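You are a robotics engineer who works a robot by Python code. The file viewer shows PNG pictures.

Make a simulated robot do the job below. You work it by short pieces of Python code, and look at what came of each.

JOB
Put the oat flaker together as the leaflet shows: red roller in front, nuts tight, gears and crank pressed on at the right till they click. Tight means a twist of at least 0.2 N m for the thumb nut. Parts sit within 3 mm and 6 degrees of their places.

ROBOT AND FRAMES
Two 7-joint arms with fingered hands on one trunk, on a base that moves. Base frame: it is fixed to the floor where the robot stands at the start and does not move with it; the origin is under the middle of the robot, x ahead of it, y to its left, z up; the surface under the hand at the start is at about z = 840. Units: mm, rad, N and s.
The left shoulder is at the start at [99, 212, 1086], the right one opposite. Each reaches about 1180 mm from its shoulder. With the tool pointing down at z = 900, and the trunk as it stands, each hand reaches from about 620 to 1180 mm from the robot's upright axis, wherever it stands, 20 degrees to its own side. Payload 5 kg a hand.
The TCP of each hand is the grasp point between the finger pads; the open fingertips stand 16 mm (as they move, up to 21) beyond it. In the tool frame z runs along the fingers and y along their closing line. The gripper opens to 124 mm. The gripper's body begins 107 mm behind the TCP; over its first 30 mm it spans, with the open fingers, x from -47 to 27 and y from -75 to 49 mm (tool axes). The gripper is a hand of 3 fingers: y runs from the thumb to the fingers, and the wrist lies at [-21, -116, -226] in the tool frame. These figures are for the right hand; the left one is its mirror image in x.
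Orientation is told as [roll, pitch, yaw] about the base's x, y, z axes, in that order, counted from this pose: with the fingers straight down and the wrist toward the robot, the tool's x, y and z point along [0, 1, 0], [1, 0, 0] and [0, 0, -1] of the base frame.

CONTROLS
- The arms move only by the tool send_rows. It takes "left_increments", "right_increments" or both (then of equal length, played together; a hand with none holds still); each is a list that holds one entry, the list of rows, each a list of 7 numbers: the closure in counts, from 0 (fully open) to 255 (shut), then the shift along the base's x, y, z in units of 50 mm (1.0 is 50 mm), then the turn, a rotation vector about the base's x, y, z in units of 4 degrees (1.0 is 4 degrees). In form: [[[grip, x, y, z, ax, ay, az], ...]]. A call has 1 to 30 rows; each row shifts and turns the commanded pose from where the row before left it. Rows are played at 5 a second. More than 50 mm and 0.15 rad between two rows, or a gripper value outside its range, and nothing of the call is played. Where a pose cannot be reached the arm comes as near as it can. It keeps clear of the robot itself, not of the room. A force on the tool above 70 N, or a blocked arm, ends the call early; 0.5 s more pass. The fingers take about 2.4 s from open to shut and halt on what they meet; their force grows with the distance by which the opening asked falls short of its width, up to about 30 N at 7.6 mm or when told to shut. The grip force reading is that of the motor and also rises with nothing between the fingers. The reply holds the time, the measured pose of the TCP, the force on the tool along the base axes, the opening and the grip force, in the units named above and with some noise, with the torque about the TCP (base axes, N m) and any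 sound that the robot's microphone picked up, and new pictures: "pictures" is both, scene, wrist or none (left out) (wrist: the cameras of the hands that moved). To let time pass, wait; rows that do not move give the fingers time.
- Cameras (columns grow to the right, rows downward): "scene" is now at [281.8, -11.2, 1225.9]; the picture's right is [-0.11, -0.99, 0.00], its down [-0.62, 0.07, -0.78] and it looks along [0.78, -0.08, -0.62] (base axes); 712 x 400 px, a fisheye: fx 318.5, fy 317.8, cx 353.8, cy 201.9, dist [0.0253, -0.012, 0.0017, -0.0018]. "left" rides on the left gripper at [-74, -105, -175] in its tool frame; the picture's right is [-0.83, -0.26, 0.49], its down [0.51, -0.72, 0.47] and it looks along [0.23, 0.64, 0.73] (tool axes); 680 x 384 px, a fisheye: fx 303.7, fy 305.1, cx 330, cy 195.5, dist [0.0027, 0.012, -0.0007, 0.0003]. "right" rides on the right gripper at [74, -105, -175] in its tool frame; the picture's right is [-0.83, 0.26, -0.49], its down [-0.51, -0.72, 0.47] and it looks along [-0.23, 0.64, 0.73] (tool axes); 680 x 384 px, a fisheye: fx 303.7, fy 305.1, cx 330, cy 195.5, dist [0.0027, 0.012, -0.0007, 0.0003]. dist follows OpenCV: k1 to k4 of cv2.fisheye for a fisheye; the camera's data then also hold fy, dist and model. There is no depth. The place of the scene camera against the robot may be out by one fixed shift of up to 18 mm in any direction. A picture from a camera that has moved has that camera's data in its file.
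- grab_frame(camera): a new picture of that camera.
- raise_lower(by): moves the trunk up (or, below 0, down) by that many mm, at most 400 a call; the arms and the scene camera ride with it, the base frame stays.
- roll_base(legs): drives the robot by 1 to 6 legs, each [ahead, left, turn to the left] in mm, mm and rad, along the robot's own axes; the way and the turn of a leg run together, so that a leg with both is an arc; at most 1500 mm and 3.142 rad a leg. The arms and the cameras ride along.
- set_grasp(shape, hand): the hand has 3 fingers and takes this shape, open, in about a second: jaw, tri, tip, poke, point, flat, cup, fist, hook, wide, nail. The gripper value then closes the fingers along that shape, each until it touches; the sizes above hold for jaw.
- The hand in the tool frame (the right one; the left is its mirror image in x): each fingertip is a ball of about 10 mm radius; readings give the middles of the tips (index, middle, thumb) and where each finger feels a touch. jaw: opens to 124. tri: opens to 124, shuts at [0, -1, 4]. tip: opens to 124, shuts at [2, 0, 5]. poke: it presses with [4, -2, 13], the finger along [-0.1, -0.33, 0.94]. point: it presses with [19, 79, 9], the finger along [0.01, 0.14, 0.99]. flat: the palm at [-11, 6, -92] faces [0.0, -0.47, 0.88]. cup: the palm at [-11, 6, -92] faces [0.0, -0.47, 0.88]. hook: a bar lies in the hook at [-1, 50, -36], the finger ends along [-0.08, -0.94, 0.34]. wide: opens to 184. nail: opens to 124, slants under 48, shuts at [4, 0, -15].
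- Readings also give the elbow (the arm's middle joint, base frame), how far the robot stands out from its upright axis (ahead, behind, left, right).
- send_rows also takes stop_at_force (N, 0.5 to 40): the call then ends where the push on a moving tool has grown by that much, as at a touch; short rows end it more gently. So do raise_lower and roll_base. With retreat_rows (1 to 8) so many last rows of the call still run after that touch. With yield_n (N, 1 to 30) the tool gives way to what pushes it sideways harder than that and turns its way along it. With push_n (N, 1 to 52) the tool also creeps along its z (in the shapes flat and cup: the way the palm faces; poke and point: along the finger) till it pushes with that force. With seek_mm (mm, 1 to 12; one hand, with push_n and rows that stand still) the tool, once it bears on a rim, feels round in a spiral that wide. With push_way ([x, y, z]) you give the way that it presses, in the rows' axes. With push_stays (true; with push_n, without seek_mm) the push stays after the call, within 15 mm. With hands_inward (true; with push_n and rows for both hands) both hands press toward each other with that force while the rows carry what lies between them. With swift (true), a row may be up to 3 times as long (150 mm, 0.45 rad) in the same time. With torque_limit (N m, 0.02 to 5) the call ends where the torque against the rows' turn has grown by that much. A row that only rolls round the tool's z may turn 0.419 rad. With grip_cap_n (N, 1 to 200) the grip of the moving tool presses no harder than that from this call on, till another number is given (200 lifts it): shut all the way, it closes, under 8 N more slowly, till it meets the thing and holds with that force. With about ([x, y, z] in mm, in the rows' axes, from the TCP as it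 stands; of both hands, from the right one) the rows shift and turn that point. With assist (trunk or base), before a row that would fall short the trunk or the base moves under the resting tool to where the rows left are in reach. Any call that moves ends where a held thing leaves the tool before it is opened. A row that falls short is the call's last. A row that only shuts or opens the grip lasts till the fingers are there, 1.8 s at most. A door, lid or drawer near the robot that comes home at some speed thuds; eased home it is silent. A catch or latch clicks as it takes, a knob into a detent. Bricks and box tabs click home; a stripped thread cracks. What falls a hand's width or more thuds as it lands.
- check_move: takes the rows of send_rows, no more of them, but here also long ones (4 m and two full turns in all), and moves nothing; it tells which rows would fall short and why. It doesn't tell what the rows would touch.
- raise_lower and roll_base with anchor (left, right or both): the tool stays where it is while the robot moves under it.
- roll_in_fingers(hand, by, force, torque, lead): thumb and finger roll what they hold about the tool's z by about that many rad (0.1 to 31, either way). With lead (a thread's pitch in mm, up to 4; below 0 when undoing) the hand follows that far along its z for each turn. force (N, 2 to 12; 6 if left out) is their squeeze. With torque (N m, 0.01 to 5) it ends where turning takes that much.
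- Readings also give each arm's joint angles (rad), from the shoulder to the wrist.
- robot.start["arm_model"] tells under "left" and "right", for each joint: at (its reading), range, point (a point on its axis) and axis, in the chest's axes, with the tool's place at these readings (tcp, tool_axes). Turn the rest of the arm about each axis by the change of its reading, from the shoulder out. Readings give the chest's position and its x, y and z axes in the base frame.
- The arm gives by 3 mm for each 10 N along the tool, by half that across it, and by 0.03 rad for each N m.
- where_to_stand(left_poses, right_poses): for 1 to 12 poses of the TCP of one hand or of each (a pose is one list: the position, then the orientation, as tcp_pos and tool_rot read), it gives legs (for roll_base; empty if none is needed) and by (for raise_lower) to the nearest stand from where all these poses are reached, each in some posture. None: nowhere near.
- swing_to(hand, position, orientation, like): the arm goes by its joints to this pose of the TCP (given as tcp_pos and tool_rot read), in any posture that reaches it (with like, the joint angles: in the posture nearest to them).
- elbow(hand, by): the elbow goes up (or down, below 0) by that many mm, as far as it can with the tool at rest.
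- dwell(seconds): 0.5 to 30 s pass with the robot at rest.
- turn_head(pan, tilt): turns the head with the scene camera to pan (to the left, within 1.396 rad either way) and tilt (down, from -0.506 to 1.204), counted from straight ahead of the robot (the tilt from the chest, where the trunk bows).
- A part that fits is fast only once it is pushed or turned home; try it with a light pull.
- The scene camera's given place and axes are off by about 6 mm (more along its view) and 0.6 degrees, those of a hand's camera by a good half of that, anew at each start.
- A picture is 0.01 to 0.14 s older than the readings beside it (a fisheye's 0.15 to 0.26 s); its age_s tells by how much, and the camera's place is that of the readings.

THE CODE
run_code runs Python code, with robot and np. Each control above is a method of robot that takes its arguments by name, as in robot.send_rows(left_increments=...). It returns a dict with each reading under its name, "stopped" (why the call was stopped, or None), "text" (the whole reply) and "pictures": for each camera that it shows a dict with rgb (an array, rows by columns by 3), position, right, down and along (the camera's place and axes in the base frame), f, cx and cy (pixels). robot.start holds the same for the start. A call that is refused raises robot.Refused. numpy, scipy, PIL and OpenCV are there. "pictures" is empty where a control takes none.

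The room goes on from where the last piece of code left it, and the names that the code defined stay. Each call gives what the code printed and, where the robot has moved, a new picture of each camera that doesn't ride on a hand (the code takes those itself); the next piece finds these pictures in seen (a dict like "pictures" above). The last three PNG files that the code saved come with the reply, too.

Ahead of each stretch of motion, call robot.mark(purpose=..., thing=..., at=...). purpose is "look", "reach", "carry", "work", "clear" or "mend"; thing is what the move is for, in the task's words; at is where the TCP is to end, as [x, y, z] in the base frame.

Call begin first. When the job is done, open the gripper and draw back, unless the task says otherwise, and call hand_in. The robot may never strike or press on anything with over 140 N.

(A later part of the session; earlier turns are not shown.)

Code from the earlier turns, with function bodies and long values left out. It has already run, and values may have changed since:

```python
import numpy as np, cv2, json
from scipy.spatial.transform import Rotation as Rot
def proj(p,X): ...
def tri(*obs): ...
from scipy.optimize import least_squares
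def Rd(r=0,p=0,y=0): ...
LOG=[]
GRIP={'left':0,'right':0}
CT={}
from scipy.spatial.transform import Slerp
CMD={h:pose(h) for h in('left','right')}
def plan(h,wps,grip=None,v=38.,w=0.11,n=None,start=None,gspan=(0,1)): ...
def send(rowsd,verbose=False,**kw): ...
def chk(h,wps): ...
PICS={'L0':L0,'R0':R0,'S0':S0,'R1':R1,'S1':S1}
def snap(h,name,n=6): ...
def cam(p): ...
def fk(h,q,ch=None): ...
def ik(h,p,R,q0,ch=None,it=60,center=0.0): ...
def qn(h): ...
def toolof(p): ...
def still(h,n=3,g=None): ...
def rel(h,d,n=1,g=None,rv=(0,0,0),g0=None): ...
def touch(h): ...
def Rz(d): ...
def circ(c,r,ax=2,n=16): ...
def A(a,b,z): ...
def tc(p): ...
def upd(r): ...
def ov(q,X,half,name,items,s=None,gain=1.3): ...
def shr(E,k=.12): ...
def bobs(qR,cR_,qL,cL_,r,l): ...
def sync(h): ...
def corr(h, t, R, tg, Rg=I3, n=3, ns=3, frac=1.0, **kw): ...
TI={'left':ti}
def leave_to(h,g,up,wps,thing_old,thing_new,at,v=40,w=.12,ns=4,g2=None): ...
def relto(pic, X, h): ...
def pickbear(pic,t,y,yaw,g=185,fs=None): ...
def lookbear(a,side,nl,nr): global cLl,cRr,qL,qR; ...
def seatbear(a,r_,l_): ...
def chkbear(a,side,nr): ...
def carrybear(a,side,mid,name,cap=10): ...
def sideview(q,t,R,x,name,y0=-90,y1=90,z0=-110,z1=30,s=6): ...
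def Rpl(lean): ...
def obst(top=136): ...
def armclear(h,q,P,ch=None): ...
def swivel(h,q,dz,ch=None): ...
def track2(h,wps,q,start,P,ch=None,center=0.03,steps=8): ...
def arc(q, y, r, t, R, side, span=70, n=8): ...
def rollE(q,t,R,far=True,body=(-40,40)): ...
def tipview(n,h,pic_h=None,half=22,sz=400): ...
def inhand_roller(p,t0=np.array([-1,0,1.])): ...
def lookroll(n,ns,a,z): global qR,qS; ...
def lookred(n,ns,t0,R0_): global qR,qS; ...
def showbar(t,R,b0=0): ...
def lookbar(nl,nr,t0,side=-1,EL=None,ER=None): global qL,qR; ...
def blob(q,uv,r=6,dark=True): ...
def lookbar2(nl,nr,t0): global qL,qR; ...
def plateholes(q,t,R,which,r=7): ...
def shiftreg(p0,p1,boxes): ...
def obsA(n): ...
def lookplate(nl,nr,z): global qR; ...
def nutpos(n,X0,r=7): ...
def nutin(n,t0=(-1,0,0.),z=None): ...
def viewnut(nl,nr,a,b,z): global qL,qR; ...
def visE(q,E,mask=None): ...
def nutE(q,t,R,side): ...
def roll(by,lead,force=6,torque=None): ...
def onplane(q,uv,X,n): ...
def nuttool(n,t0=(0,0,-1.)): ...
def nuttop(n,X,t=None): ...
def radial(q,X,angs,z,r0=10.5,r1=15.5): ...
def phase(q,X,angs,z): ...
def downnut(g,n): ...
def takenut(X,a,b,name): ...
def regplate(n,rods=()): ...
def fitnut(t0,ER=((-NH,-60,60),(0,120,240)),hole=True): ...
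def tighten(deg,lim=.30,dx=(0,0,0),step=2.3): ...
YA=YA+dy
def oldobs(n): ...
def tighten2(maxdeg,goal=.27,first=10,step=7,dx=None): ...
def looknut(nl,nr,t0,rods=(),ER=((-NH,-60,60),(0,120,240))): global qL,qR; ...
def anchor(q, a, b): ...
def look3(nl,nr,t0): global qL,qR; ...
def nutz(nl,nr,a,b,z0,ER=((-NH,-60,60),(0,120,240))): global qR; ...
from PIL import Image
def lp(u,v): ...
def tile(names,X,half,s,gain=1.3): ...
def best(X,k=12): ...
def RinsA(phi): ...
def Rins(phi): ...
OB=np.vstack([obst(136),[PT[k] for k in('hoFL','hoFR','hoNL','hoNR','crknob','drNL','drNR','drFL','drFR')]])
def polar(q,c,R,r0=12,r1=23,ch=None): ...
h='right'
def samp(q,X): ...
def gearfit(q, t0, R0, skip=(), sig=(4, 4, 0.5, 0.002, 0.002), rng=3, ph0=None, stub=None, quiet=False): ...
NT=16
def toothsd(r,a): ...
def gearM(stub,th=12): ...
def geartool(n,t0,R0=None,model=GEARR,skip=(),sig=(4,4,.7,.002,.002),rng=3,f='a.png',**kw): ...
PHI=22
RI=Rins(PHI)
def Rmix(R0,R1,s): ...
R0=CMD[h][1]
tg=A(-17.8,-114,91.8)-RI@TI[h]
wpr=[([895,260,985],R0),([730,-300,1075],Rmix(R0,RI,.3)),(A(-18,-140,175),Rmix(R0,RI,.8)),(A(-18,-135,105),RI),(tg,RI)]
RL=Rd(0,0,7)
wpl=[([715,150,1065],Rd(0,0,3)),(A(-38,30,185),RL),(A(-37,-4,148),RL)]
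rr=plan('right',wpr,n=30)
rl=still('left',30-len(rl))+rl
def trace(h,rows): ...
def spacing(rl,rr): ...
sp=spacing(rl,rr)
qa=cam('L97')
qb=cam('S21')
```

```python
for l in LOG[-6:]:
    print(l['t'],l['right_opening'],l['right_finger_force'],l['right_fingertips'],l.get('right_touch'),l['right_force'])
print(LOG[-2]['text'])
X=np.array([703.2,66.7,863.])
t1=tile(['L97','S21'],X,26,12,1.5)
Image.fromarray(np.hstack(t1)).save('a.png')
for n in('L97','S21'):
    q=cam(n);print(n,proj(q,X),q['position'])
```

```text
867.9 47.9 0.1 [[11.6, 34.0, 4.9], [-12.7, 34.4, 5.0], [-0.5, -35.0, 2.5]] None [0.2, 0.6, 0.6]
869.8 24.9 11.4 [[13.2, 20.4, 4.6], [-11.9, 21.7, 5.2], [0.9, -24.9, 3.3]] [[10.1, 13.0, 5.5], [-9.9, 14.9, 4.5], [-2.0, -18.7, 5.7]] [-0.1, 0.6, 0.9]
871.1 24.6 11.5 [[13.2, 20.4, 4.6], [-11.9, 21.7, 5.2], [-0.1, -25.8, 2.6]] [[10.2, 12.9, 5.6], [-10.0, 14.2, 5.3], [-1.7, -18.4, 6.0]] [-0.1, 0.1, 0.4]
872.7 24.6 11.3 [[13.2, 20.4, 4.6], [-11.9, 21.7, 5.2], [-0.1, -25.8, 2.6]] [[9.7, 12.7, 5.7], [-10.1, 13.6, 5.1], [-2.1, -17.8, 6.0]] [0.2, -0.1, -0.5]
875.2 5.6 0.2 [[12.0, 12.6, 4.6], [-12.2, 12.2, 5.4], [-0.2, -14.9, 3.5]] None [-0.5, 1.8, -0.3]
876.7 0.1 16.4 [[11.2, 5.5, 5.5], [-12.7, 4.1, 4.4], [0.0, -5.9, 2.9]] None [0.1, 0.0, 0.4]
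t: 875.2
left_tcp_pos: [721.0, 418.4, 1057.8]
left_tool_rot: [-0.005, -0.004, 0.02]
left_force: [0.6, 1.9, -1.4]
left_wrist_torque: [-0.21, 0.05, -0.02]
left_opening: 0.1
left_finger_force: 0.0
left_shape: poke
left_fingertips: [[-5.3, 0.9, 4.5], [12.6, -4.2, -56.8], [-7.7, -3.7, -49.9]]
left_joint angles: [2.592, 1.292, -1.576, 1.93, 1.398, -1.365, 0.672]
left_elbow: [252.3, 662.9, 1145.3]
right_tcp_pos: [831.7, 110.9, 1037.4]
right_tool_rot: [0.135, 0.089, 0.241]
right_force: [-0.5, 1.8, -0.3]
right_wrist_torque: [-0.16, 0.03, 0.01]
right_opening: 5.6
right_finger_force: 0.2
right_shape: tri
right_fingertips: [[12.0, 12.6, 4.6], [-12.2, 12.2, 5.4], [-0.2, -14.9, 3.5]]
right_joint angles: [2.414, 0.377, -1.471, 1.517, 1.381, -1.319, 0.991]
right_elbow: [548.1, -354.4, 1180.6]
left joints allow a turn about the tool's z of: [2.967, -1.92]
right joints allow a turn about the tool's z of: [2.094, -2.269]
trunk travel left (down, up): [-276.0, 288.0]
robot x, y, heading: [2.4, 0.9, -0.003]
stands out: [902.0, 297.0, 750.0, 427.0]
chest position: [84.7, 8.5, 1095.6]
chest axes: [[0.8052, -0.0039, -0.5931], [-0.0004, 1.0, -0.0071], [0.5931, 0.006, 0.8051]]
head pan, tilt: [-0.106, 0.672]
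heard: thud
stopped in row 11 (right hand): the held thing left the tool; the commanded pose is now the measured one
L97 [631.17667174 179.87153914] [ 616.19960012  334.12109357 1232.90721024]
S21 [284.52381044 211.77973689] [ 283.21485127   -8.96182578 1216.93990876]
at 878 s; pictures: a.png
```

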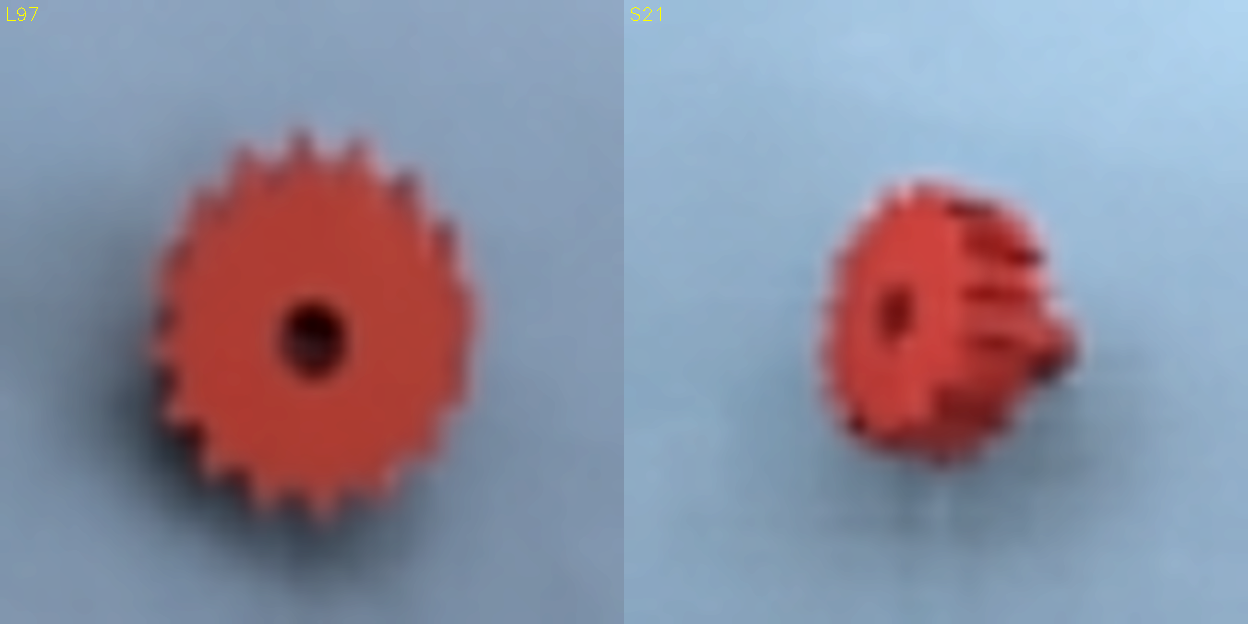

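```python
Xb,e=tri((cam('L97'),630.5,180.8),(cam('S21'),280.1,210.5));print(Xb,e)
TH=14.
GFULL=gearM(1)+circ((0,0,-TH),17.6,n=24)+circ((0,0,-TH),4.4)+[(a-[0,0,12],b-[0,0,12]) for a,b in gearM(1)[:64]]
def lying(az,tilt,Xb):
    m=np.array([np.sin(np.radians(tilt))*np.cos(np.radians(az)),np.sin(np.radians(tilt))*np.sin(np.radians(az)),np.cos(np.radians(tilt))])
    n=-m;x=np.cross([0,0,1.],m);x/=np.linalg.norm(x);R=np.column_stack([x,np.cross(n,x),n]);return Xb+n*TH,R
for az,tl in((112,47),):
    t,R=lying(az,tl,Xb)
    ov(cam('L97'),t,26,'a.png',[(GFULL,t,R,(0,255,0))],s=12,gain=1.5);ov(cam('S21'),t,26,'b.png',[(GFULL,t,R,(0,255,0))],s=12,gain=1.3)
    print('low points',(t+R@[0,0,14.4])[2]-4.5*np.sin(np.radians(tl)),t[2]-17.6*np.sin(np.radians(tl)))
```

```text
[701.13161676  73.19712159 868.78777114] [0.5, 0.5]
a.png u0,v0,s 605 153 12
b.png u0,v0,s 261 187 12
low points 846.1279260561968 846.3679689498857
at 878 s; pictures: a.png, b.png
```

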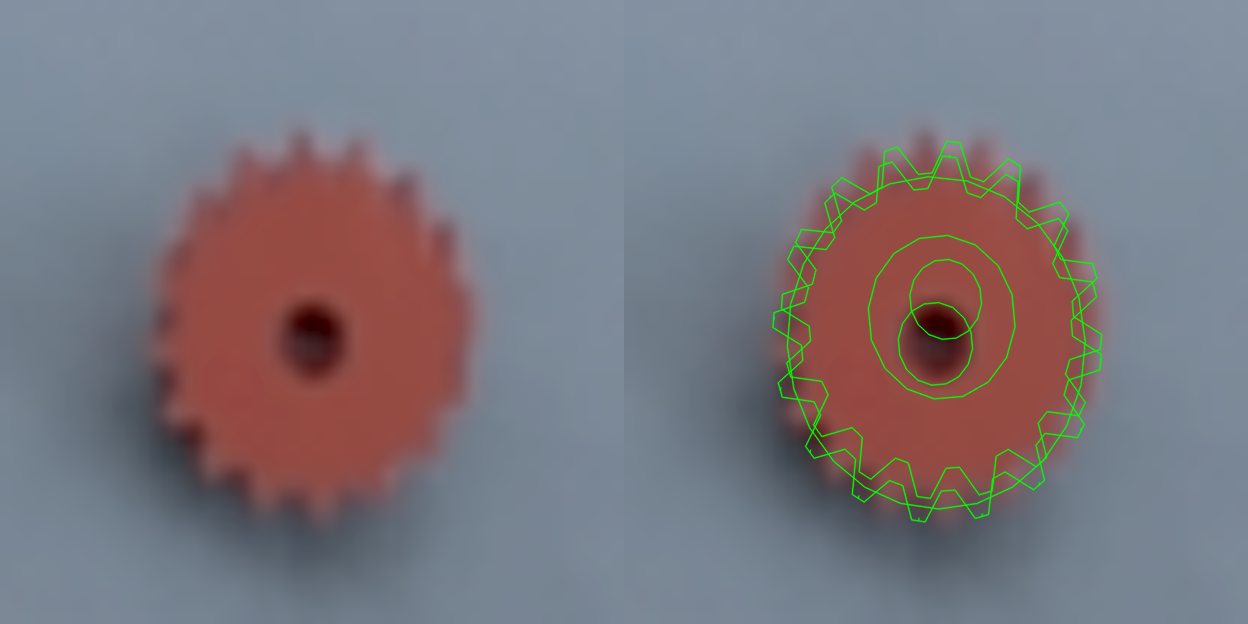

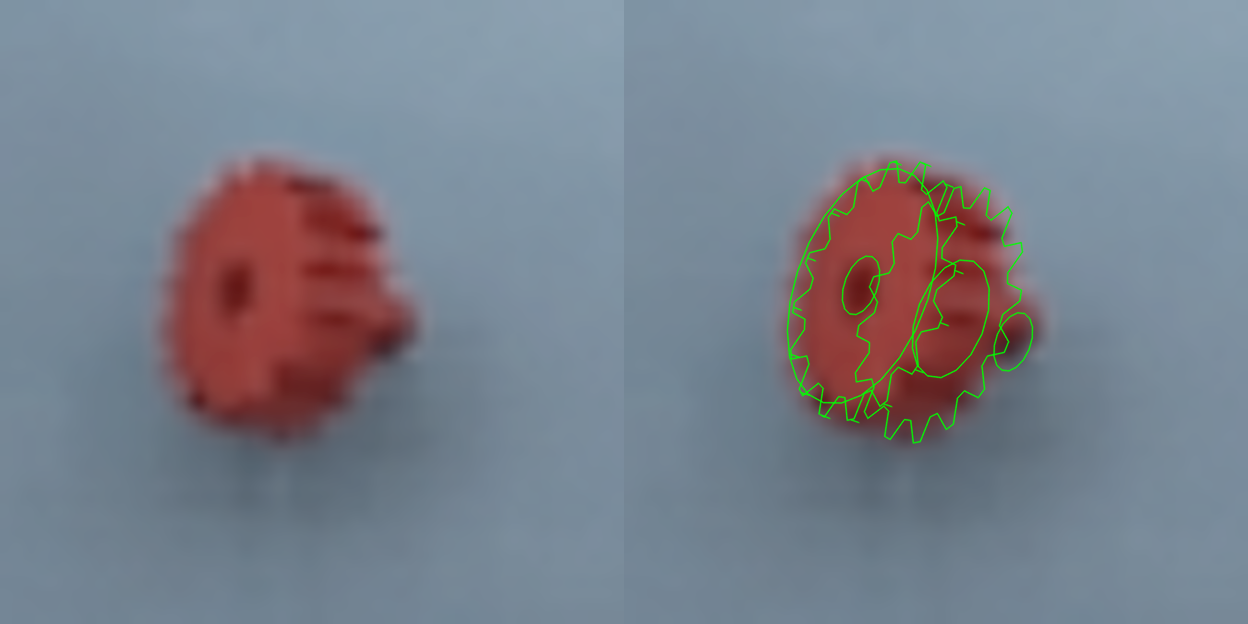

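```python
def Rlean(yaw,lean):
    # closing line level at azimuth yaw; fingers lean toward the right by lean
    R=Rd(0,0,yaw);return Rot.from_rotvec(-np.radians(lean)*R[:,1]).as_matrix()@R
def Rface(az,phi):return Rz(az-90)@RinsA(phi)
print(Rlean(27,18).round(2),Rz(90).round(2))
t,R=lying(117,47,Xb);gc=t-R[:,2]*7;print(gc)
RP=Rlean(27,18);pre=gc-RP@[-1,-.5,4]-RP[:,2]*55
HC=np.array([820,110,975.]);RH=Rlean(0,61);RRH=Rface(90,0)
CMD['left']=sync('left');CMD['right']=sync('right')
wpl=[([700,200,1030],Rlean(15,10)),(pre,RP)]
q=track2('left',wpl+[(gc,RP),(gc+[20,0,50],RP),(HC,RH)],qn('left'),CMD['left'],OB)
wpr=[([840,-70,1015],Rface(90,12))]
q=track2('right',wpr+[(HC-[0,50,0],RRH),(HC,RRH),([800,-60,1040],Rface(92,15)),([735,-330,1080],Rface(98,22)),(A(-18,-140,175),RI),(A(-18,-135,105),RI)],qn('right'),CMD['right'],OB)
```

```text
[[-0.43  0.89  0.14]
 [ 0.85  0.45 -0.28]
 [-0.31  0.   -0.95]] [[ 0. -1.  0.]
 [ 1.  0.  0.]
 [ 0.  0.  1.]]
[703.45581019  68.63563516 864.01378262]
[ 700.  200. 1030.] [-10.   0.  15.] [ 2.44  1.04 -1.45  2.15  1.24 -1.5   1.43] err 0.0 cam 108 el [ 364.  607. 1151.] clear 182 509
[695.  86. 920.] [-18.   0.  27.] [ 2.26  0.84 -1.52  2.25  0.95 -1.56  1.98] err 0.0 cam 108 el [ 446.  543. 1104.] clear 142 403
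[703.  69. 864.] [-18.   0.  27.] [ 2.18  0.8  -1.57  2.22  0.84 -1.53  2.02] err 0.0 cam 108 el [ 461.  528. 1074.] clear 108 368
[723.  69. 914.] [-18.   0.  27.] [ 2.24  0.78 -1.52  2.17  0.93 -1.55  1.96] err 0.0 cam 108 el [ 465.  523. 1097.] clear 112 368
[820. 110. 975.] [-61.   0.   0.] [ 1.98  1.04 -1.32  1.85  1.61 -0.49  1.1 ] err 0.0 cam 108 el [ 369.  605. 1031.] clear 77 380
[ 840.  -70. 1015.] [90. 78. -0.] [ 1.99  0.83 -1.16  1.57  2.06 -1.11  2.08] err 0.0 cam 108 el [ 442. -544. 1022.] clear 38 113
code240:13: UserWarning: Gimbal lock detected. Setting third angle to zero since it is not possible to uniquely determine all angles.
  q=track2('right',wpr+[(HC-[0,50,0],RRH),(HC,RRH),([800,-60,1040],Rface(92,15)),([735,-330,1080],Rface(98,22)),(A(-18,-140,175),RI),(A(-18,-135,105),RI)],qn('right'),CMD['right'],OB)
[820.  60. 975.] [90. 90.  0.] [ 1.99  0.65 -1.23  1.58  2.02 -1.07  2.35] err 0.0 cam 108 el [ 494. -476. 1007.] clear -2 116
[820. 110. 975.] [90. 90.  0.] [ 2.    0.58 -1.25  1.56  1.98 -1.03  2.4 ] err 0.0 cam 108 el [ 514. -445. 1008.] clear -1 142
[ 800.  -60. 1040.] [90. 75.  2.] [ 1.97  0.87 -1.11  1.69  2.03 -1.1   2.12] err 0.0 cam 108 el [ 429. -557. 1021.] clear 7 156
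[ 735. -330. 1080.] [90. 68.  8.] [ 1.85  1.2  -0.89  1.56  2.3  -1.43  1.63] err 0.0 cam 108 el [ 294. -649. 1035.] clear 31 163
[ 735. -528. 1041.] [90. 68. 11.] [ 1.85  1.18 -0.86  1.08  2.28 -1.81  1.27] err 0.0 cam 108 el [ 302. -645. 1034.] clear 59 220
[ 734. -523.  971.] [90. 68. 11.] [ 1.74  1.2  -0.88  1.1   2.3  -1.73  1.18] err 0.0 cam 108 el [ 290. -648. 1014.] clear 147 186
at 878 s; pictures: none, as the robot has not moved
```

```python
import warnings;warnings.filterwarnings('ignore')
def Rface(az,phi,dip=0):return Rz(az-90)@Rot.from_rotvec([-np.radians(dip),0,0]).as_matrix()@RinsA(phi)
for HC,az,dip in(([780,110,990],70,10),([760,120,985],65,0),([780,120,1000],75,15)):
    print('---',HC,az,dip);HC=np.array(HC,float)
    RH=Rlean(az-90,61+dip);RRH=Rface(az,0,dip)
    q=track2('left',wpl+[(gc,RP),(gc+[10,0,60],RP),(HC,RH)],qn('left'),CMD['left'],OB)
    q=track2('right',[([800,-70,1050],Rface(az,15,dip+20)),(HC-RRH[:,2]*50,RRH),(HC,RRH),([770,-30,1060],Rface(az+5,10,dip+10)),([735,-330,1090],Rface(92,22,30)),(A(-18,-140,175),Rface(101,22,10)),(A(-18,-135,105),RI)],qn('right'),CMD['right'],OB)
```

```text
--- [780, 110, 990] 70 10
[ 700.  200. 1030.] [-10.   0.  15.] [ 2.44  1.04 -1.45  2.15  1.24 -1.5   1.43] err 0.0 cam 108 el [ 364.  607. 1151.] clear 182 509
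[695.  86. 920.] [-18.   0.  27.] [ 2.26  0.84 -1.52  2.25  0.95 -1.56  1.98] err 0.0 cam 108 el [ 446.  543. 1104.] clear 142 403
[703.  69. 864.] [-18.   0.  27.] [ 2.18  0.8  -1.57  2.22  0.84 -1.53  2.02] err 0.0 cam 108 el [ 461.  528. 1074.] clear 108 368
[713.  69. 924.] [-18.   0.  27.] [ 2.25  0.79 -1.51  2.19  0.95 -1.56  1.97] err 0.0 cam 108 el [ 463.  525. 1103.] clear 113 369
[780. 110. 990.] [-71.   0. -20.] [ 1.77  0.97 -1.06  1.7   2.3  -0.74  0.39] err 0.0 cam 108 el [376. 589. 975.] clear 59 392
[ 800.  -70. 1050.] [ 24.  57. -82.] [ 2.29  0.8  -1.31  1.8   1.63 -1.43  2.77] err 0.0 cam 108 el [ 458. -530. 1121.] clear 144 220
[763.  64. 999.] [   0.   80. -110.] [ 2.61  0.71 -1.93  1.93  1.93 -0.64  3.  ] err 0.0 cam 108 el [ 458. -499. 1223.] clear 105 227
[780. 110. 990.] [   0.   80. -110.] [ 2.66  0.58 -2.02  1.86  1.99 -0.55  3.  ] err 0.0 cam 108 el [ 483. -449. 1251.] clear 152 252
[ 770.  -30. 1060.] [ 26.  68. -78.] [ 2.67  0.83 -1.83  1.87  1.97 -0.98  2.7 ] err 0.0 cam 108 el [ 418. -540. 1231.] clear 170 247
[ 735. -330. 1090.] [ 33.  53. -49.] [ 2.53  1.21 -1.54  1.68  2.   -1.48  1.8 ] err 0.0 cam 108 el [ 293. -647. 1147.] clear 101 243
[ 735. -528. 1041.] [ 65.  66. -12.] [ 2.26  1.25 -1.42  1.14  2.32 -1.69  1.18] err 0.0 cam 108 el [ 285. -655. 1098.] clear 104 231
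[ 734. -523.  971.] [90. 68. 11.] [ 2.03  1.25 -1.33  1.1   2.47 -1.65  1.09] err 0.0 cam 108 el [ 284. -655. 1058.] clear 147 186
--- [760, 120, 985] 65 0
[ 700.  200. 1030.] [-10.   0.  15.] [ 2.44  1.04 -1.45  2.15  1.24 -1.5   1.43] err 0.0 cam 108 el [ 364.  607. 1151.] clear 182 509
[695.  86. 920.] [-18.   0.  27.] [ 2.26  0.84 -1.52  2.25  0.95 -1.56  1.98] err 0.0 cam 108 el [ 446.  543. 1104.] clear 142 403
[703.  69. 864.] [-18.   0.  27.] [ 2.18  0.8  -1.57  2.22  0.84 -1.53  2.02] err 0.0 cam 108 el [ 461.  528. 1074.] clear 108 368
[713.  69. 924.] [-18.   0.  27.] [ 2.25  0.79 -1.51  2.19  0.95 -1.56  1.97] err 0.0 cam 108 el [ 463.  525. 1103.] clear 113 369
[760. 120. 985.] [-61.  -0. -25.] [ 1.87  1.   -1.13  1.71  2.23 -0.85  0.35] err 0.0 cam 108 el [ 377.  596. 1004.] clear 87 393
[ 800.  -70. 1050.] [ 35.  65. -77.] [ 2.2   0.86 -1.25  1.89  1.56 -1.27  2.89] err 0.0 cam 108 el [ 438. -554. 1093.] clear 131 216
[739.  75. 985.] [115.  90.   0.] [ 1.34  0.23 -0.38  2.07  1.01 -1.64  2.99] err 0.0 cam 108 el [ 431. -307.  748.] clear 55 229
[760. 120. 985.] [115.  90.   0.] [ 1.33  0.03 -0.33  1.99  0.85 -1.73  2.89] err 0.0 cam 108 el [ 433. -213.  737.] clear 124 268
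[ 770.  -30. 1060.] [ 45.  76. -65.] [ 1.55  0.32 -0.27  1.95  1.15 -1.89  2.77] err 0.0 cam 108 el [ 483. -355.  831.] clear 49 247
[ 735. -330. 1090.] [ 33.  53. -49.] [ 1.78  0.98 -0.47  1.68  1.65 -1.89  1.91] err 0.0 cam 108 el [ 368. -601.  996.] clear 47 243
[ 735. -528. 1041.] [ 65.  66. -12.] [ 1.76  1.13 -0.59  1.14  2.   -1.89  1.31] err 0.0 cam 108 el [ 314. -636. 1014.] clear 104 231
[ 734. -523.  971.] [90. 68. 11.] [ 1.63  1.16 -0.68  1.1   2.21 -1.78  1.22] err 0.0 cam 108 el [ 295. -641.  991.] clear 147 186
--- [780, 120, 1000] 75 15
[ 700.  200. 1030.] [-10.   0.  15.] [ 2.44  1.04 -1.45  2.15  1.24 -1.5   1.43] err 0.0 cam 108 el [ 364.  607. 1151.] clear 182 509
[695.  86. 920.] [-18.   0.  27.] [ 2.26  0.84 -1.52  2.25  0.95 -1.56  1.98] err 0.0 cam 108 el [ 446.  543. 1104.] clear 142 403
[703.  69. 864.] [-18.   0.  27.] [ 2.18  0.8  -1.57  2.22  0.84 -1.53  2.02] err 0.0 cam 108 el [ 461.  528. 1074.] clear 108 368
[713.  69. 924.] [-18.   0.  27.] [ 2.25  0.79 -1.51  2.19  0.95 -1.56  1.97] err 0.0 cam 108 el [ 463.  525. 1103.] clear 113 369
[ 780.  120. 1000.] [-76.   0. -15.] [ 1.72  1.01 -1.03  1.75  2.33 -0.63  0.43] err 0.0 cam 108 el [356. 601. 970.] clear 53 395
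[ 800.  -70. 1050.] [ 20.  52. -80.] [ 2.32  0.76 -1.34  1.75  1.66 -1.5   2.66] err 0.0 cam 108 el [ 468. -517. 1135.] clear 149 219
[ 768.   73. 1013.] [   0.   75. -105.] [ 2.18  0.67 -1.32  1.84  1.71 -1.15  2.99] err 0.0 cam 108 el [ 496. -483. 1080.] clear 93 225
[ 780.  120. 1000.] [   0.   75. -105.] [ 2.31  0.6  -1.52  1.78  1.76 -1.    3.  ] err 0.0 cam 108 el [ 515. -451. 1127.] clear 91 258
[ 770.  -30. 1060.] [ 20.  63. -77.] [ 2.42  0.8  -1.49  1.81  1.85 -1.26  2.66] err 0.0 cam 108 el [ 450. -531. 1163.] clear 117 245
[ 735. -330. 1090.] [ 33.  53. -49.] [ 2.37  1.2  -1.34  1.68  1.95 -1.53  1.83] err 0.0 cam 108 el [ 301. -646. 1125.] clear 104 241
[ 735. -528. 1041.] [ 65.  66. -12.] [ 2.17  1.24 -1.28  1.14  2.28 -1.72  1.2 ] err 0.0 cam 108 el [ 287. -654. 1085.] clear 104 231
[ 734. -523.  971.] [90. 68. 11.] [ 1.96  1.24 -1.23  1.1   2.43 -1.66  1.11] err 0.0 cam 108 el [ 285. -654. 1048.] clear 147 186
at 878 s; pictures: none, as the robot has not moved
```

```python
def handover(az,phi,dip,rel_=29):
    RR=Rface(az,phi,dip);R0=Rface(az,0,dip);RL_=RR@R0.T@Rlean(az-90,90-rel_+dip);return RL_,RR
for HC,az,phi,dip in(([790,90,1010],88,22,15),([790,110,1010],85,30,12),([800,60,1020],92,20,18)):
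    print('---',HC,az,phi,dip);HC=np.array(HC,float)
    RH,RRH=handover(az,phi,dip)
    q=track2('left',wpl+[(gc,RP),(gc+[10,0,60],RP),(HC,RH)],qn('left'),CMD['left'],OB)
    q=track2('right',[([810,-80,1060],Rface(az,phi+5,dip+10)),(HC-RRH[:,2]*50,RRH),(HC,RRH),([770,-30,1060],Rface(az+3,phi,dip+5)),([735,-330,1090],Rface(96,22,25)),(A(-18,-140,175),Rface(101,22,10)),(A(-18,-135,105),RI)],qn('right'),CMD['right'],OB)
```

```text
--- [790, 90, 1010] 88 22 15
[ 700.  200. 1030.] [-10.   0.  15.] [ 2.44  1.04 -1.45  2.15  1.24 -1.5   1.43] err 0.0 cam 108 el [ 364.  607. 1151.] clear 182 509
[695.  86. 920.] [-18.   0.  27.] [ 2.26  0.84 -1.52  2.25  0.95 -1.56  1.98] err 0.0 cam 108 el [ 446.  543. 1104.] clear 142 403
[703.  69. 864.] [-18.   0.  27.] [ 2.18  0.8  -1.57  2.22  0.84 -1.53  2.02] err 0.0 cam 108 el [ 461.  528. 1074.] clear 108 368
[713.  69. 924.] [-18.   0.  27.] [ 2.25  0.79 -1.51  2.19  0.95 -1.56  1.97] err 0.0 cam 108 el [ 463.  525. 1103.] clear 113 369
[ 790.   90. 1010.] [-77. -21.   4.] [ 1.71  1.06 -1.15  1.97  0.51 -0.03  1.98] err 0.0 cam 108 el [338. 613. 972.] clear 11 394
[ 810.  -80. 1060.] [ 44.  54. -42.] [ 2.22  0.84 -1.26  1.73  1.71 -1.29  2.2 ] err 0.0 cam 108 el [ 444. -547. 1099.] clear 131 190
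[ 788.   42. 1023.] [ 54.  64. -35.] [ 2.12  0.73 -1.26  1.8   1.66 -1.11  2.43] err 0.0 cam 108 el [ 481. -504. 1062.] clear 80 193
[ 790.   90. 1010.] [ 54.  64. -35.] [ 2.11  0.64 -1.28  1.78  1.6  -1.09  2.5 ] err 0.0 cam 108 el [ 504. -471. 1056.] clear 69 225
[ 770.  -30. 1060.] [ 46.  61. -39.] [ 2.17  0.82 -1.21  1.81  1.76 -1.27  2.31] err 0.0 cam 108 el [ 453. -538. 1084.] clear 74 225
[ 735. -330. 1090.] [ 39.  57. -40.] [ 2.17  1.18 -1.12  1.64  1.98 -1.57  1.76] err 0.0 cam 108 el [ 313. -642. 1092.] clear 94 222
[ 735. -528. 1041.] [ 65.  66. -12.] [ 2.05  1.23 -1.1   1.14  2.21 -1.75  1.23] err 0.0 cam 108 el [ 292. -652. 1069.] clear 102 231
[ 734. -523.  971.] [90. 68. 11.] [ 1.86  1.23 -1.08  1.1   2.38 -1.69  1.14] err 0.0 cam 108 el [ 286. -652. 1034.] clear 147 186
--- [790, 110, 1010] 85 30 12
[ 700.  200. 1030.] [-10.   0.  15.] [ 2.44  1.04 -1.45  2.15  1.24 -1.5   1.43] err 0.0 cam 108 el [ 364.  607. 1151.] clear 182 509
[695.  86. 920.] [-18.   0.  27.] [ 2.26  0.84 -1.52  2.25  0.95 -1.56  1.98] err 0.0 cam 108 el [ 446.  543. 1104.] clear 142 403
[703.  69. 864.] [-18.   0.  27.] [ 2.18  0.8  -1.57  2.22  0.84 -1.53  2.02] err 0.0 cam 108 el [ 461.  528. 1074.] clear 108 368
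[713.  69. 924.] [-18.   0.  27.] [ 2.25  0.79 -1.51  2.19  0.95 -1.56  1.97] err 0.0 cam 108 el [ 463.  525. 1103.] clear 113 369
[ 790.  110. 1010.] [-75. -29.   2.] [ 1.67  1.08 -1.12  1.93  0.43  0.08  1.93] err 0.0 cam 108 el [328. 618. 968.] clear 3 396
[ 810.  -80. 1060.] [ 55.  49. -33.] [ 2.17  0.89 -1.23  1.81  1.63 -1.17  2.19] err 0.0 cam 108 el [ 428. -562. 1084.] clear 123 193
[ 786.   61. 1020.] [ 67.  58. -25.] [ 2.07  0.73 -1.24  1.88  1.49 -1.    2.5 ] err 0.0 cam 108 el [ 479. -505. 1043.] clear 72 197
[ 790.  110. 1010.] [ 67.  58. -25.] [ 2.04  0.63 -1.23  1.85  1.4  -1.02  2.56] err 0.0 cam 108 el [ 504. -466. 1029.] clear 60 240
[ 770.  -30. 1060.] [ 59.  56. -29.] [ 2.08  0.85 -1.13  1.88  1.64 -1.18  2.3 ] err 0.0 cam 108 el [ 440. -550. 1056.] clear 64 228
[ 735. -330. 1090.] [ 39.  57. -40.] [ 2.13  1.17 -1.05  1.64  1.96 -1.6   1.77] err 0.0 cam 108 el [ 316. -641. 1084.] clear 91 225
[ 735. -528. 1041.] [ 65.  66. -12.] [ 2.01  1.22 -1.05  1.14  2.19 -1.77  1.24] err 0.0 cam 108 el [ 293. -651. 1063.] clear 102 231
[ 734. -523.  971.] [90. 68. 11.] [ 1.83  1.22 -1.04  1.1   2.36 -1.7   1.15] err 0.0 cam 108 el [ 287. -651. 1030.] clear 147 186
--- [800, 60, 1020] 92 20 18
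[ 700.  200. 1030.] [-10.   0.  15.] [ 2.44  1.04 -1.45  2.15  1.24 -1.5   1.43] err 0.0 cam 108 el [ 364.  607. 1151.] clear 182 509
[695.  86. 920.] [-18.   0.  27.] [ 2.26  0.84 -1.52  2.25  0.95 -1.56  1.98] err 0.0 cam 108 el [ 446.  543. 1104.] clear 142 403
[703.  69. 864.] [-18.   0.  27.] [ 2.18  0.8  -1.57  2.22  0.84 -1.53  2.02] err 0.0 cam 108 el [ 461.  528. 1074.] clear 108 368
[713.  69. 924.] [-18.   0.  27.] [ 2.25  0.79 -1.51  2.19  0.95 -1.56  1.97] err 0.0 cam 108 el [ 463.  525. 1103.] clear 113 369
[ 800.   60. 1020.] [-80. -19.   8.] [ 1.63  0.98 -1.04  1.99  0.3  -0.18  2.19] err 0.0 cam 108 el [357. 590. 938.] clear 1 391
[ 810.  -80. 1060.] [ 38.  53. -43.] [ 2.25  0.81 -1.28  1.68  1.75 -1.36  2.13] err 0.0 cam 108 el [ 454. -536. 1108.] clear 135 188
[ 802.   12. 1035.] [ 46.  63. -38.] [ 2.16  0.72 -1.26  1.71  1.77 -1.22  2.29] err 0.0 cam 108 el [ 482. -504. 1077.] clear 89 188
[ 800.   60. 1020.] [ 46.  63. -38.] [ 2.15  0.65 -1.28  1.7   1.71 -1.18  2.36] err 0.0 cam 108 el [ 502. -475. 1071.] clear 77 202
[ 770.  -30. 1060.] [ 39.  60. -42.] [ 2.21  0.79 -1.23  1.75  1.81 -1.34  2.24] err 0.0 cam 108 el [ 462. -527. 1095.] clear 82 217
[ 735. -330. 1090.] [ 39.  57. -40.] [ 2.19  1.18 -1.14  1.64  1.98 -1.57  1.75] err 0.0 cam 108 el [ 312. -643. 1095.] clear 96 220
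[ 735. -528. 1041.] [ 65.  66. -12.] [ 2.06  1.23 -1.12  1.14  2.22 -1.75  1.23] err 0.0 cam 108 el [ 291. -652. 1070.] clear 102 231
[ 734. -523.  971.] [90. 68. 11.] [ 1.87  1.23 -1.1   1.1   2.39 -1.69  1.13] err 0.0 cam 108 el [ 286. -652. 1036.] clear 147 186
at 878 s; pictures: none, as the robot has not moved
```

```python
HC=np.array([800,70,1015.]);RH=Rlean(0,58);RRH=Rface(90,8,15)
RP=Rd(0,0,27);pre=gc+[-3,0,58]
wpl=[([705,190,1020],Rd(0,0,18)),(pre,RP)]
wpr=[([815,-110,1065],Rface(90,15,30))]
q=track2('left',wpl+[(gc,RP),(gc+[10,0,60],RP),(HC,RH)],qn('left'),CMD['left'],OB)
q=track2('right',wpr+[(HC-RRH[:,2]*50,RRH),(HC,RRH)],qn('right'),CMD['right'],OB)
robot.mark(purpose='mend',thing='fallen red gear',at=gc.round().tolist())
r=upd(robot.set_grasp(shape='tip',hand='left'));GRIP['left']=0
CMD['left']=sync('left');CMD['right']=sync('right')
rr=plan('right',wpr,v=35,w=.12,grip=140,gspan=(0,.6));rl=plan('left',wpl,v=32,w=.1,grip=140,gspan=(0,.7))
rl=still('left',3)+rl;sp=spacing(rl,rr);print(len(rl),len(rr),sp)
assert min(sp)>40
N=max(len(rl),len(rr))+4
r=send({'left':rl+still('left',N-len(rl),140),'right':rr+still('right',N-len(rr),140)})
snap('left','L98');snap('right','R102');snap('scene','S22')
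t1=tile(['L98','S22'],gc,40,8,1.5)
Image.fromarray(np.hstack(t1)).save('a.png')
Image.fromarray(np.vstack([PICS['L98']['rgb'],PICS['R102']['rgb']])).save('b.png')
```

```text
[ 705.  190. 1020.] [ 0.  0. 18.] [ 2.48  0.92 -1.51  2.12  1.21 -1.67  1.45] err 0.0 cam 108 el [ 406.  571. 1170.] clear 181 476
[700.  69. 922.] [ 0.  0. 27.] [ 2.4   0.64 -1.65  2.1   1.12 -1.74  1.88] err 0.0 cam 108 el [ 498.  469. 1160.] clear 174 357
[703.  69. 864.] [ 0.  0. 27.] [ 2.37  0.63 -1.74  2.1   1.05 -1.67  1.93] err 0.0 cam 108 el [ 503.  466. 1144.] clear 140 336
[713.  69. 924.] [ 0.  0. 27.] [ 2.46  0.63 -1.71  2.07  1.14 -1.69  1.87] err 0.0 cam 108 el [ 497.  465. 1179.] clear 145 338
[ 800.   70. 1015.] [-58.   0.   0.] [ 2.11  1.   -1.37  1.92  1.45 -0.57  1.33] err 0.0 cam 108 el [ 387.  596. 1062.] clear 118 359
[ 815. -110. 1065.] [ 24.  57. -62.] [ 2.3   0.81 -1.31  1.61  1.81 -1.48  2.23] err 0.0 cam 108 el [ 454. -534. 1126.] clear 143 183
[ 800.   22. 1028.] [ 27.  73. -61.] [ 2.17  0.7  -1.28  1.66  1.88 -1.24  2.43] err 0.0 cam 108 el [ 488. -495. 1079.] clear 83 183
[ 800.   70. 1015.] [ 27.  73. -61.] [ 2.17  0.63 -1.31  1.66  1.83 -1.19  2.49] err 0.0 cam 108 el [ 508. -466. 1076.] clear 74 202
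17 17 [190, 203, 222, 234, 234, 227, 223, 221, 222, 223, 211, 201, 191, 181, 171, 166, 164]
  >> ["left joints allow a turn about the tool's z of: [4.538, -1.745]", "right joints allow a turn about the tool's z of: [1.396, -4.887]"]
left: t=884.5 pos=[699.9, 68.3, 920.6] rpy=[0.2, 0.1, 27.0] F=[-0.8, -0.1, -0.1] T=[-0.02, -0.04, 0.04] open=54.3 gf=0.0
right: t=884.5 pos=[815.5, -109.6, 1064.6] rpy=[24.3, 56.6, -61.9] F=[0.4, 0.1, 0.2] T=[0.0, 0.0, 0.0] open=54.6 gf=0.1
at 885 s; pictures: scene, a.png, b.png
```

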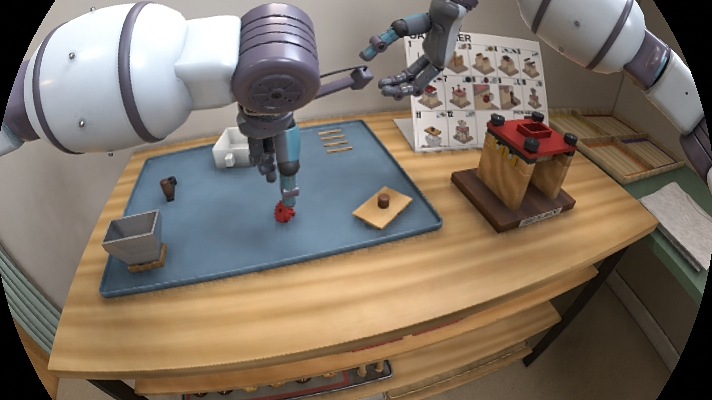

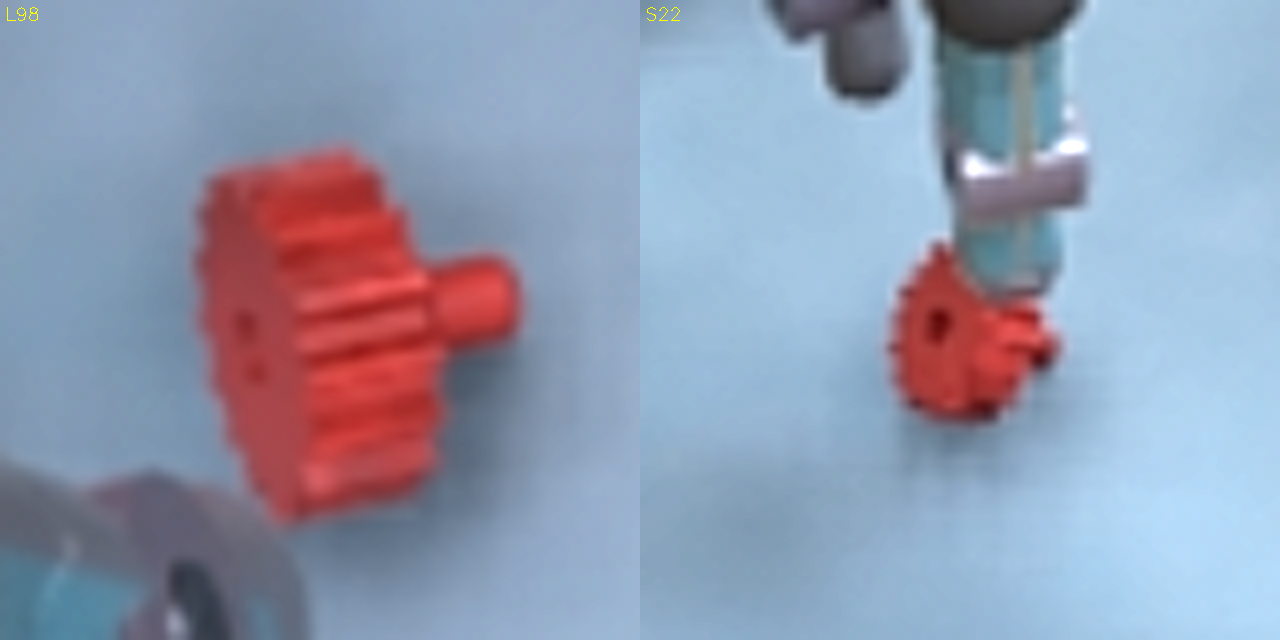

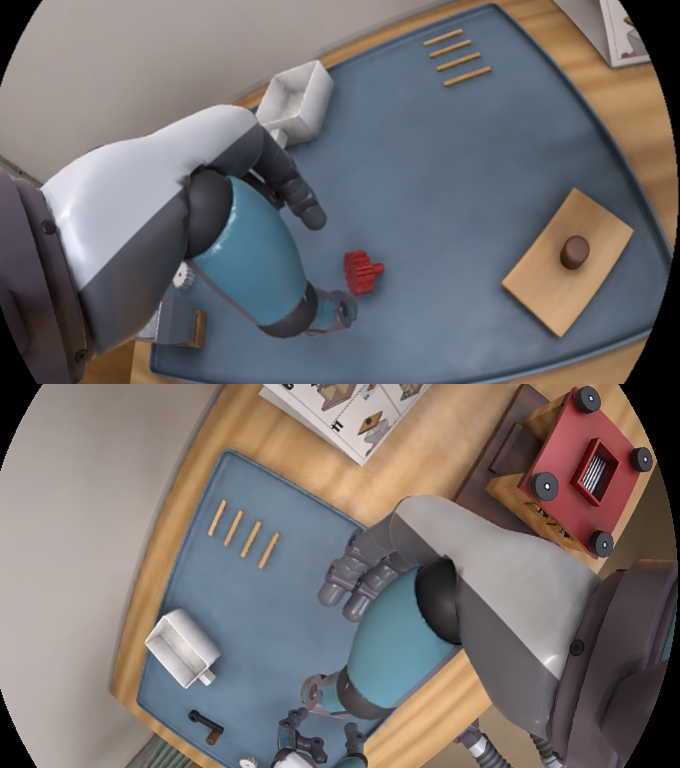

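```python
q=cam('L98');u,v=proj(q,gc);u0,v0=int(u-40),int(v-40);c8=lambda x,y:(u0+x/8-.5,v0+y/8-.5)
Xb2,e=tri((cam('L97'),630.5,180.8),(q,*c8(250,346)));print(Xb2,e)
def gearM(stub,th=14):
    P=[]
    for k in range(NT):
        for da,r in((-8.3,16.1),(-2.4,19.3),(2.4,19.3),(8.3,16.1)):
            a=np.radians(k*360/NT+da);P.append(np.array([r*np.cos(a),r*np.sin(a),0]))
    E=list(zip(P,P[1:]+P[:1]))
    return E+(circ((0,0,2.5),9)+circ((0,0,14.4),4.5) if stub else circ((0,0,0),3))
GEARR=gearM(1);GEARW=gearM(0)
GC=circ((0,0,0),19.2,n=32)+circ((0,0,-TH),19.2,n=32)+circ((0,0,-TH),4.3);GCR=GC+circ((0,0,2.5),4.5)+circ((0,0,14.4),4.5)
def res(x):
    t,R=lying(x[3],x[4],x[:3])
    return np.r_[(proj(q,x[:3])-c8(250,346))/.3,(proj(cam('L97'),x[:3])-[630.5,180.8])/1.,(proj(q,t+R@[0,0,14.4])-c8(508,296))/.4,((t+R@[0,0,14.4])[2]-4.5*np.sin(np.radians(x[4]))-(t[2]-17.6*np.sin(np.radians(x[4]))))/.5]
s=least_squares(res,np.r_[Xb2,117,47]);print(s.x,s.fun.round(1));t,R=lying(s.x[3],s.x[4],s.x[:3])
ov(q,t,36,'a.png',[(GCR,t,R,(0,255,0))],s=9,gain=1.5);gc=t-R[:,2]*7;print(gc,t[2]-17.6*np.sin(np.radians(s.x[4])))
tG,RG=t,R
```

```text
[700.43678021  74.03505871 870.40538385] [0.6, 0.6]
[699.67255598  72.87919278 871.58473826 115.69456432  51.24820639] [ 1.7 -0.8  1.4 -0.1 -2.5  1.   2.4]
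a.png u0,v0,s 330 235 9
[702.03945775  67.95993989 867.20310306] 849.0958458197487
at 885 s; pictures: a.png
```

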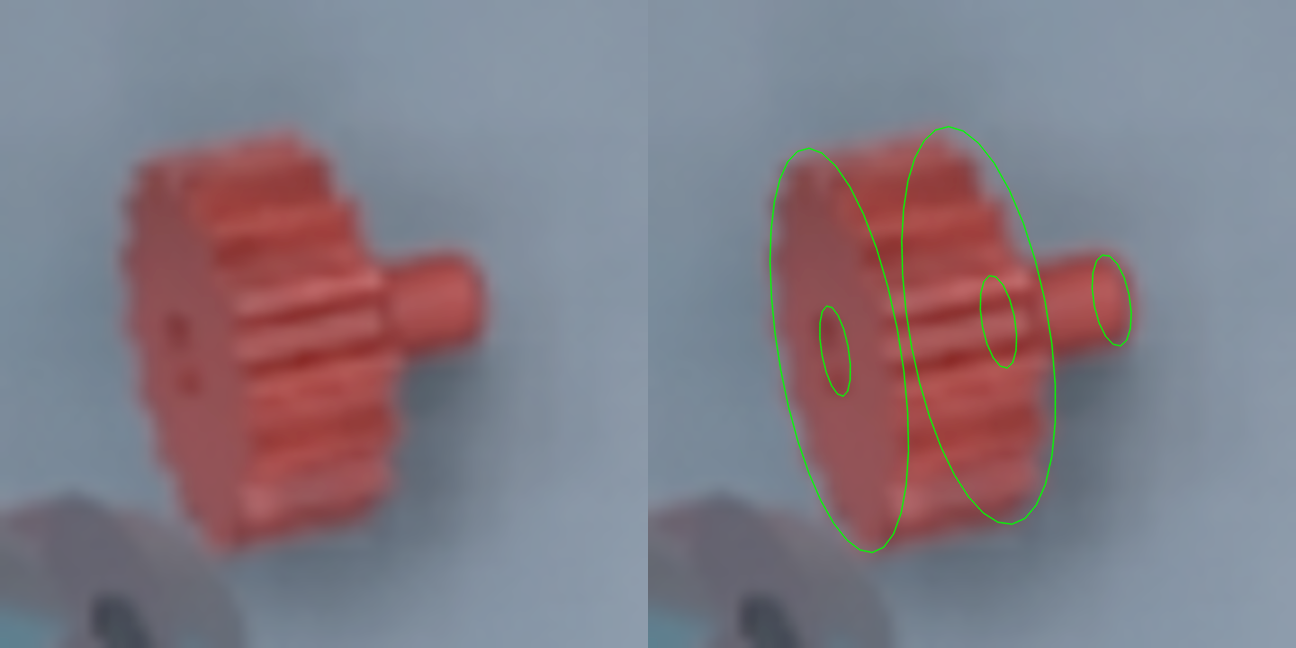

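```python
TH=13.6;SL=15.8
GC=circ((0,0,0),19.2,n=32)+circ((0,0,-TH),19.2,n=32)+circ((0,0,-TH),4.3);GCR=GC+circ((0,0,2.5),4.5)+circ((0,0,SL),4.5)
def res(x):
    t,R=lying(x[3],x[4],x[:3])
    return np.r_[(proj(q,x[:3])-c8(250,346))/.3,(proj(cam('L97'),x[:3])-[630.5,180.8])/1.,(proj(q,t+R@[0,0,SL])-c8(508,296))/.4,((t+R@[0,0,SL])[2]-4.5*np.sin(np.radians(x[4]))-(t[2]-17.6*np.sin(np.radians(x[4]))))/.5]
s=least_squares(res,np.r_[Xb2,117,50]);print(s.x,s.fun.round(1));tG,RG=lying(s.x[3],s.x[4],s.x[:3]);gc=tG-RG[:,2]*TH/2;print(gc)
h='left';CMD[h]=sync(h);g=relto(PICS['L98'],gc,h);RP=Rd(0,0,s.x[3]-90)
g2=g-RP@[-1.2,-.7,3.5]
r=send({h:plan(h,[([g2[0],g2[1],895],RP),(g2,RP)],v=16)+still(h,3)},stop_at_force=3);touch(h)
snap('left','L99');q=cam('L99')
ov(q,tG,44,'a.png',[(GCR,tG,RG,(0,255,0))],s=7,gain=1.5)
tt,Rt=toolof(PICS['L99']);print(Rt.T@(gc-tt))
```

```text
[699.7724917   73.56115828 870.85611418 115.92159572  51.55742157] [ 0.6 -0.4  0.9  0.4 -0.9  0.4  0.9]
[702.10069284  68.77101307 866.62835019]
  >> ["left joints allow a turn about the tool's z of: [4.538, -1.222]"]
left: t=887.4 pos=[702.6, 69.6, 870.3] rpy=[-0.3, 0.0, 26.1] F=[0.5, 0.5, -0.3] T=[-0.02, 0.03, 0.03] open=54.3 gf=0.0
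left {'left_fingertips': [[0.5, 37.3, 5.0], [13.2, -4.1, -57.4], [0.3, -37.6, 3.4]]}
a.png u0,v0,s 295 214 7
[-1.412276   -0.40562087  5.0761822 ]
at 887 s; pictures: scene, a.png
```

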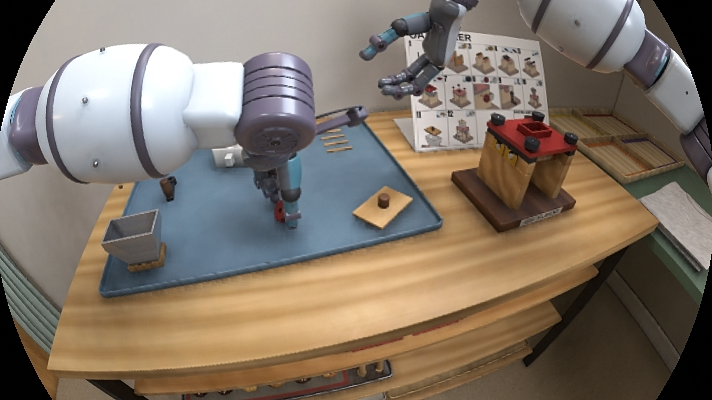

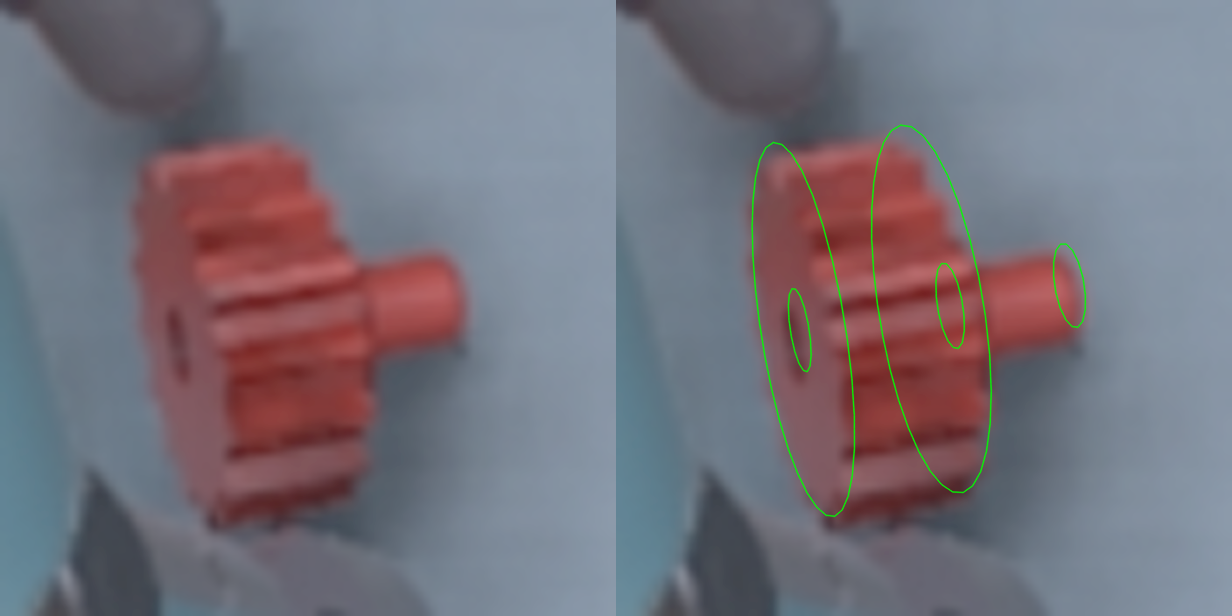

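```python
r=send({h:rel(h,RP@[0,0,1.0],1,g=160)+still(h,1,255)+still(h,1,255)},grip_cap_n=8);touch(h)
r=send({h:plan(h,[(CMD[h][0]+[0,0,25],None)],v=10)+still(h,2)});touch(h)
p=snap('left','L100');q=tc(p);tt,Rt=toolof(PICS['L99']);t0,R0=Rt.T@(tG-tt)-[0,1,1],Rt.T@RG
def gearE(q,t,R,stub=True):
    E=[]
    c=R.T@(q['position']-t);a0=np.arctan2(c[1],c[0])
    def ar(z,r,lo,hi):
        an=a0+np.radians(np.linspace(lo,hi,max(2,int((hi-lo)/15)+1)));P=[(r*np.cos(a),r*np.sin(a),z) for a in an];return list(zip(P[:-1],P[1:]))
    return ar
ov(q,t0,44,'a.png',[(GCR,t0,R0,(0,255,0))],s=7,gain=1.5)
```

```text
>> ["left joints allow a turn about the tool's z of: [4.538, -1.222]"]
left: t=889.7 pos=[703.7, 69.1, 869.4] rpy=[-0.3, 0.0, 26.1] F=[0.2, -1.4, -0.2] T=[-0.01, 0.02, 0.0] open=31.7 gf=7.9
left {'left_fingertips': [[-1.8, 23.1, 4.8], [13.3, -5.0, -66.0], [-0.5, -26.9, 2.5]], 'left_touch': [[-1.2, 15.9, 7.2], None, [1.2, -19.0, 4.6]]}
  >> ["left joints allow a turn about the tool's z of: [4.538, -1.745]"]
left: t=891.2 pos=[705.4, 69.3, 895.1] rpy=[-0.3, 0.0, 26.1] F=[0.7, -0.6, -0.9] T=[-0.02, -0.03, 0.03] open=31.7 gf=7.9
left {'left_fingertips': [[-1.8, 23.1, 4.8], [13.2, -4.3, -71.9], [-0.5, -26.9, 2.5]], 'left_touch': [[-1.0, 15.6, 6.7], None, [0.2, -18.6, 4.9]]}
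a.png u0,v0,s 295 214 7
at 891 s; pictures: scene, a.png
```

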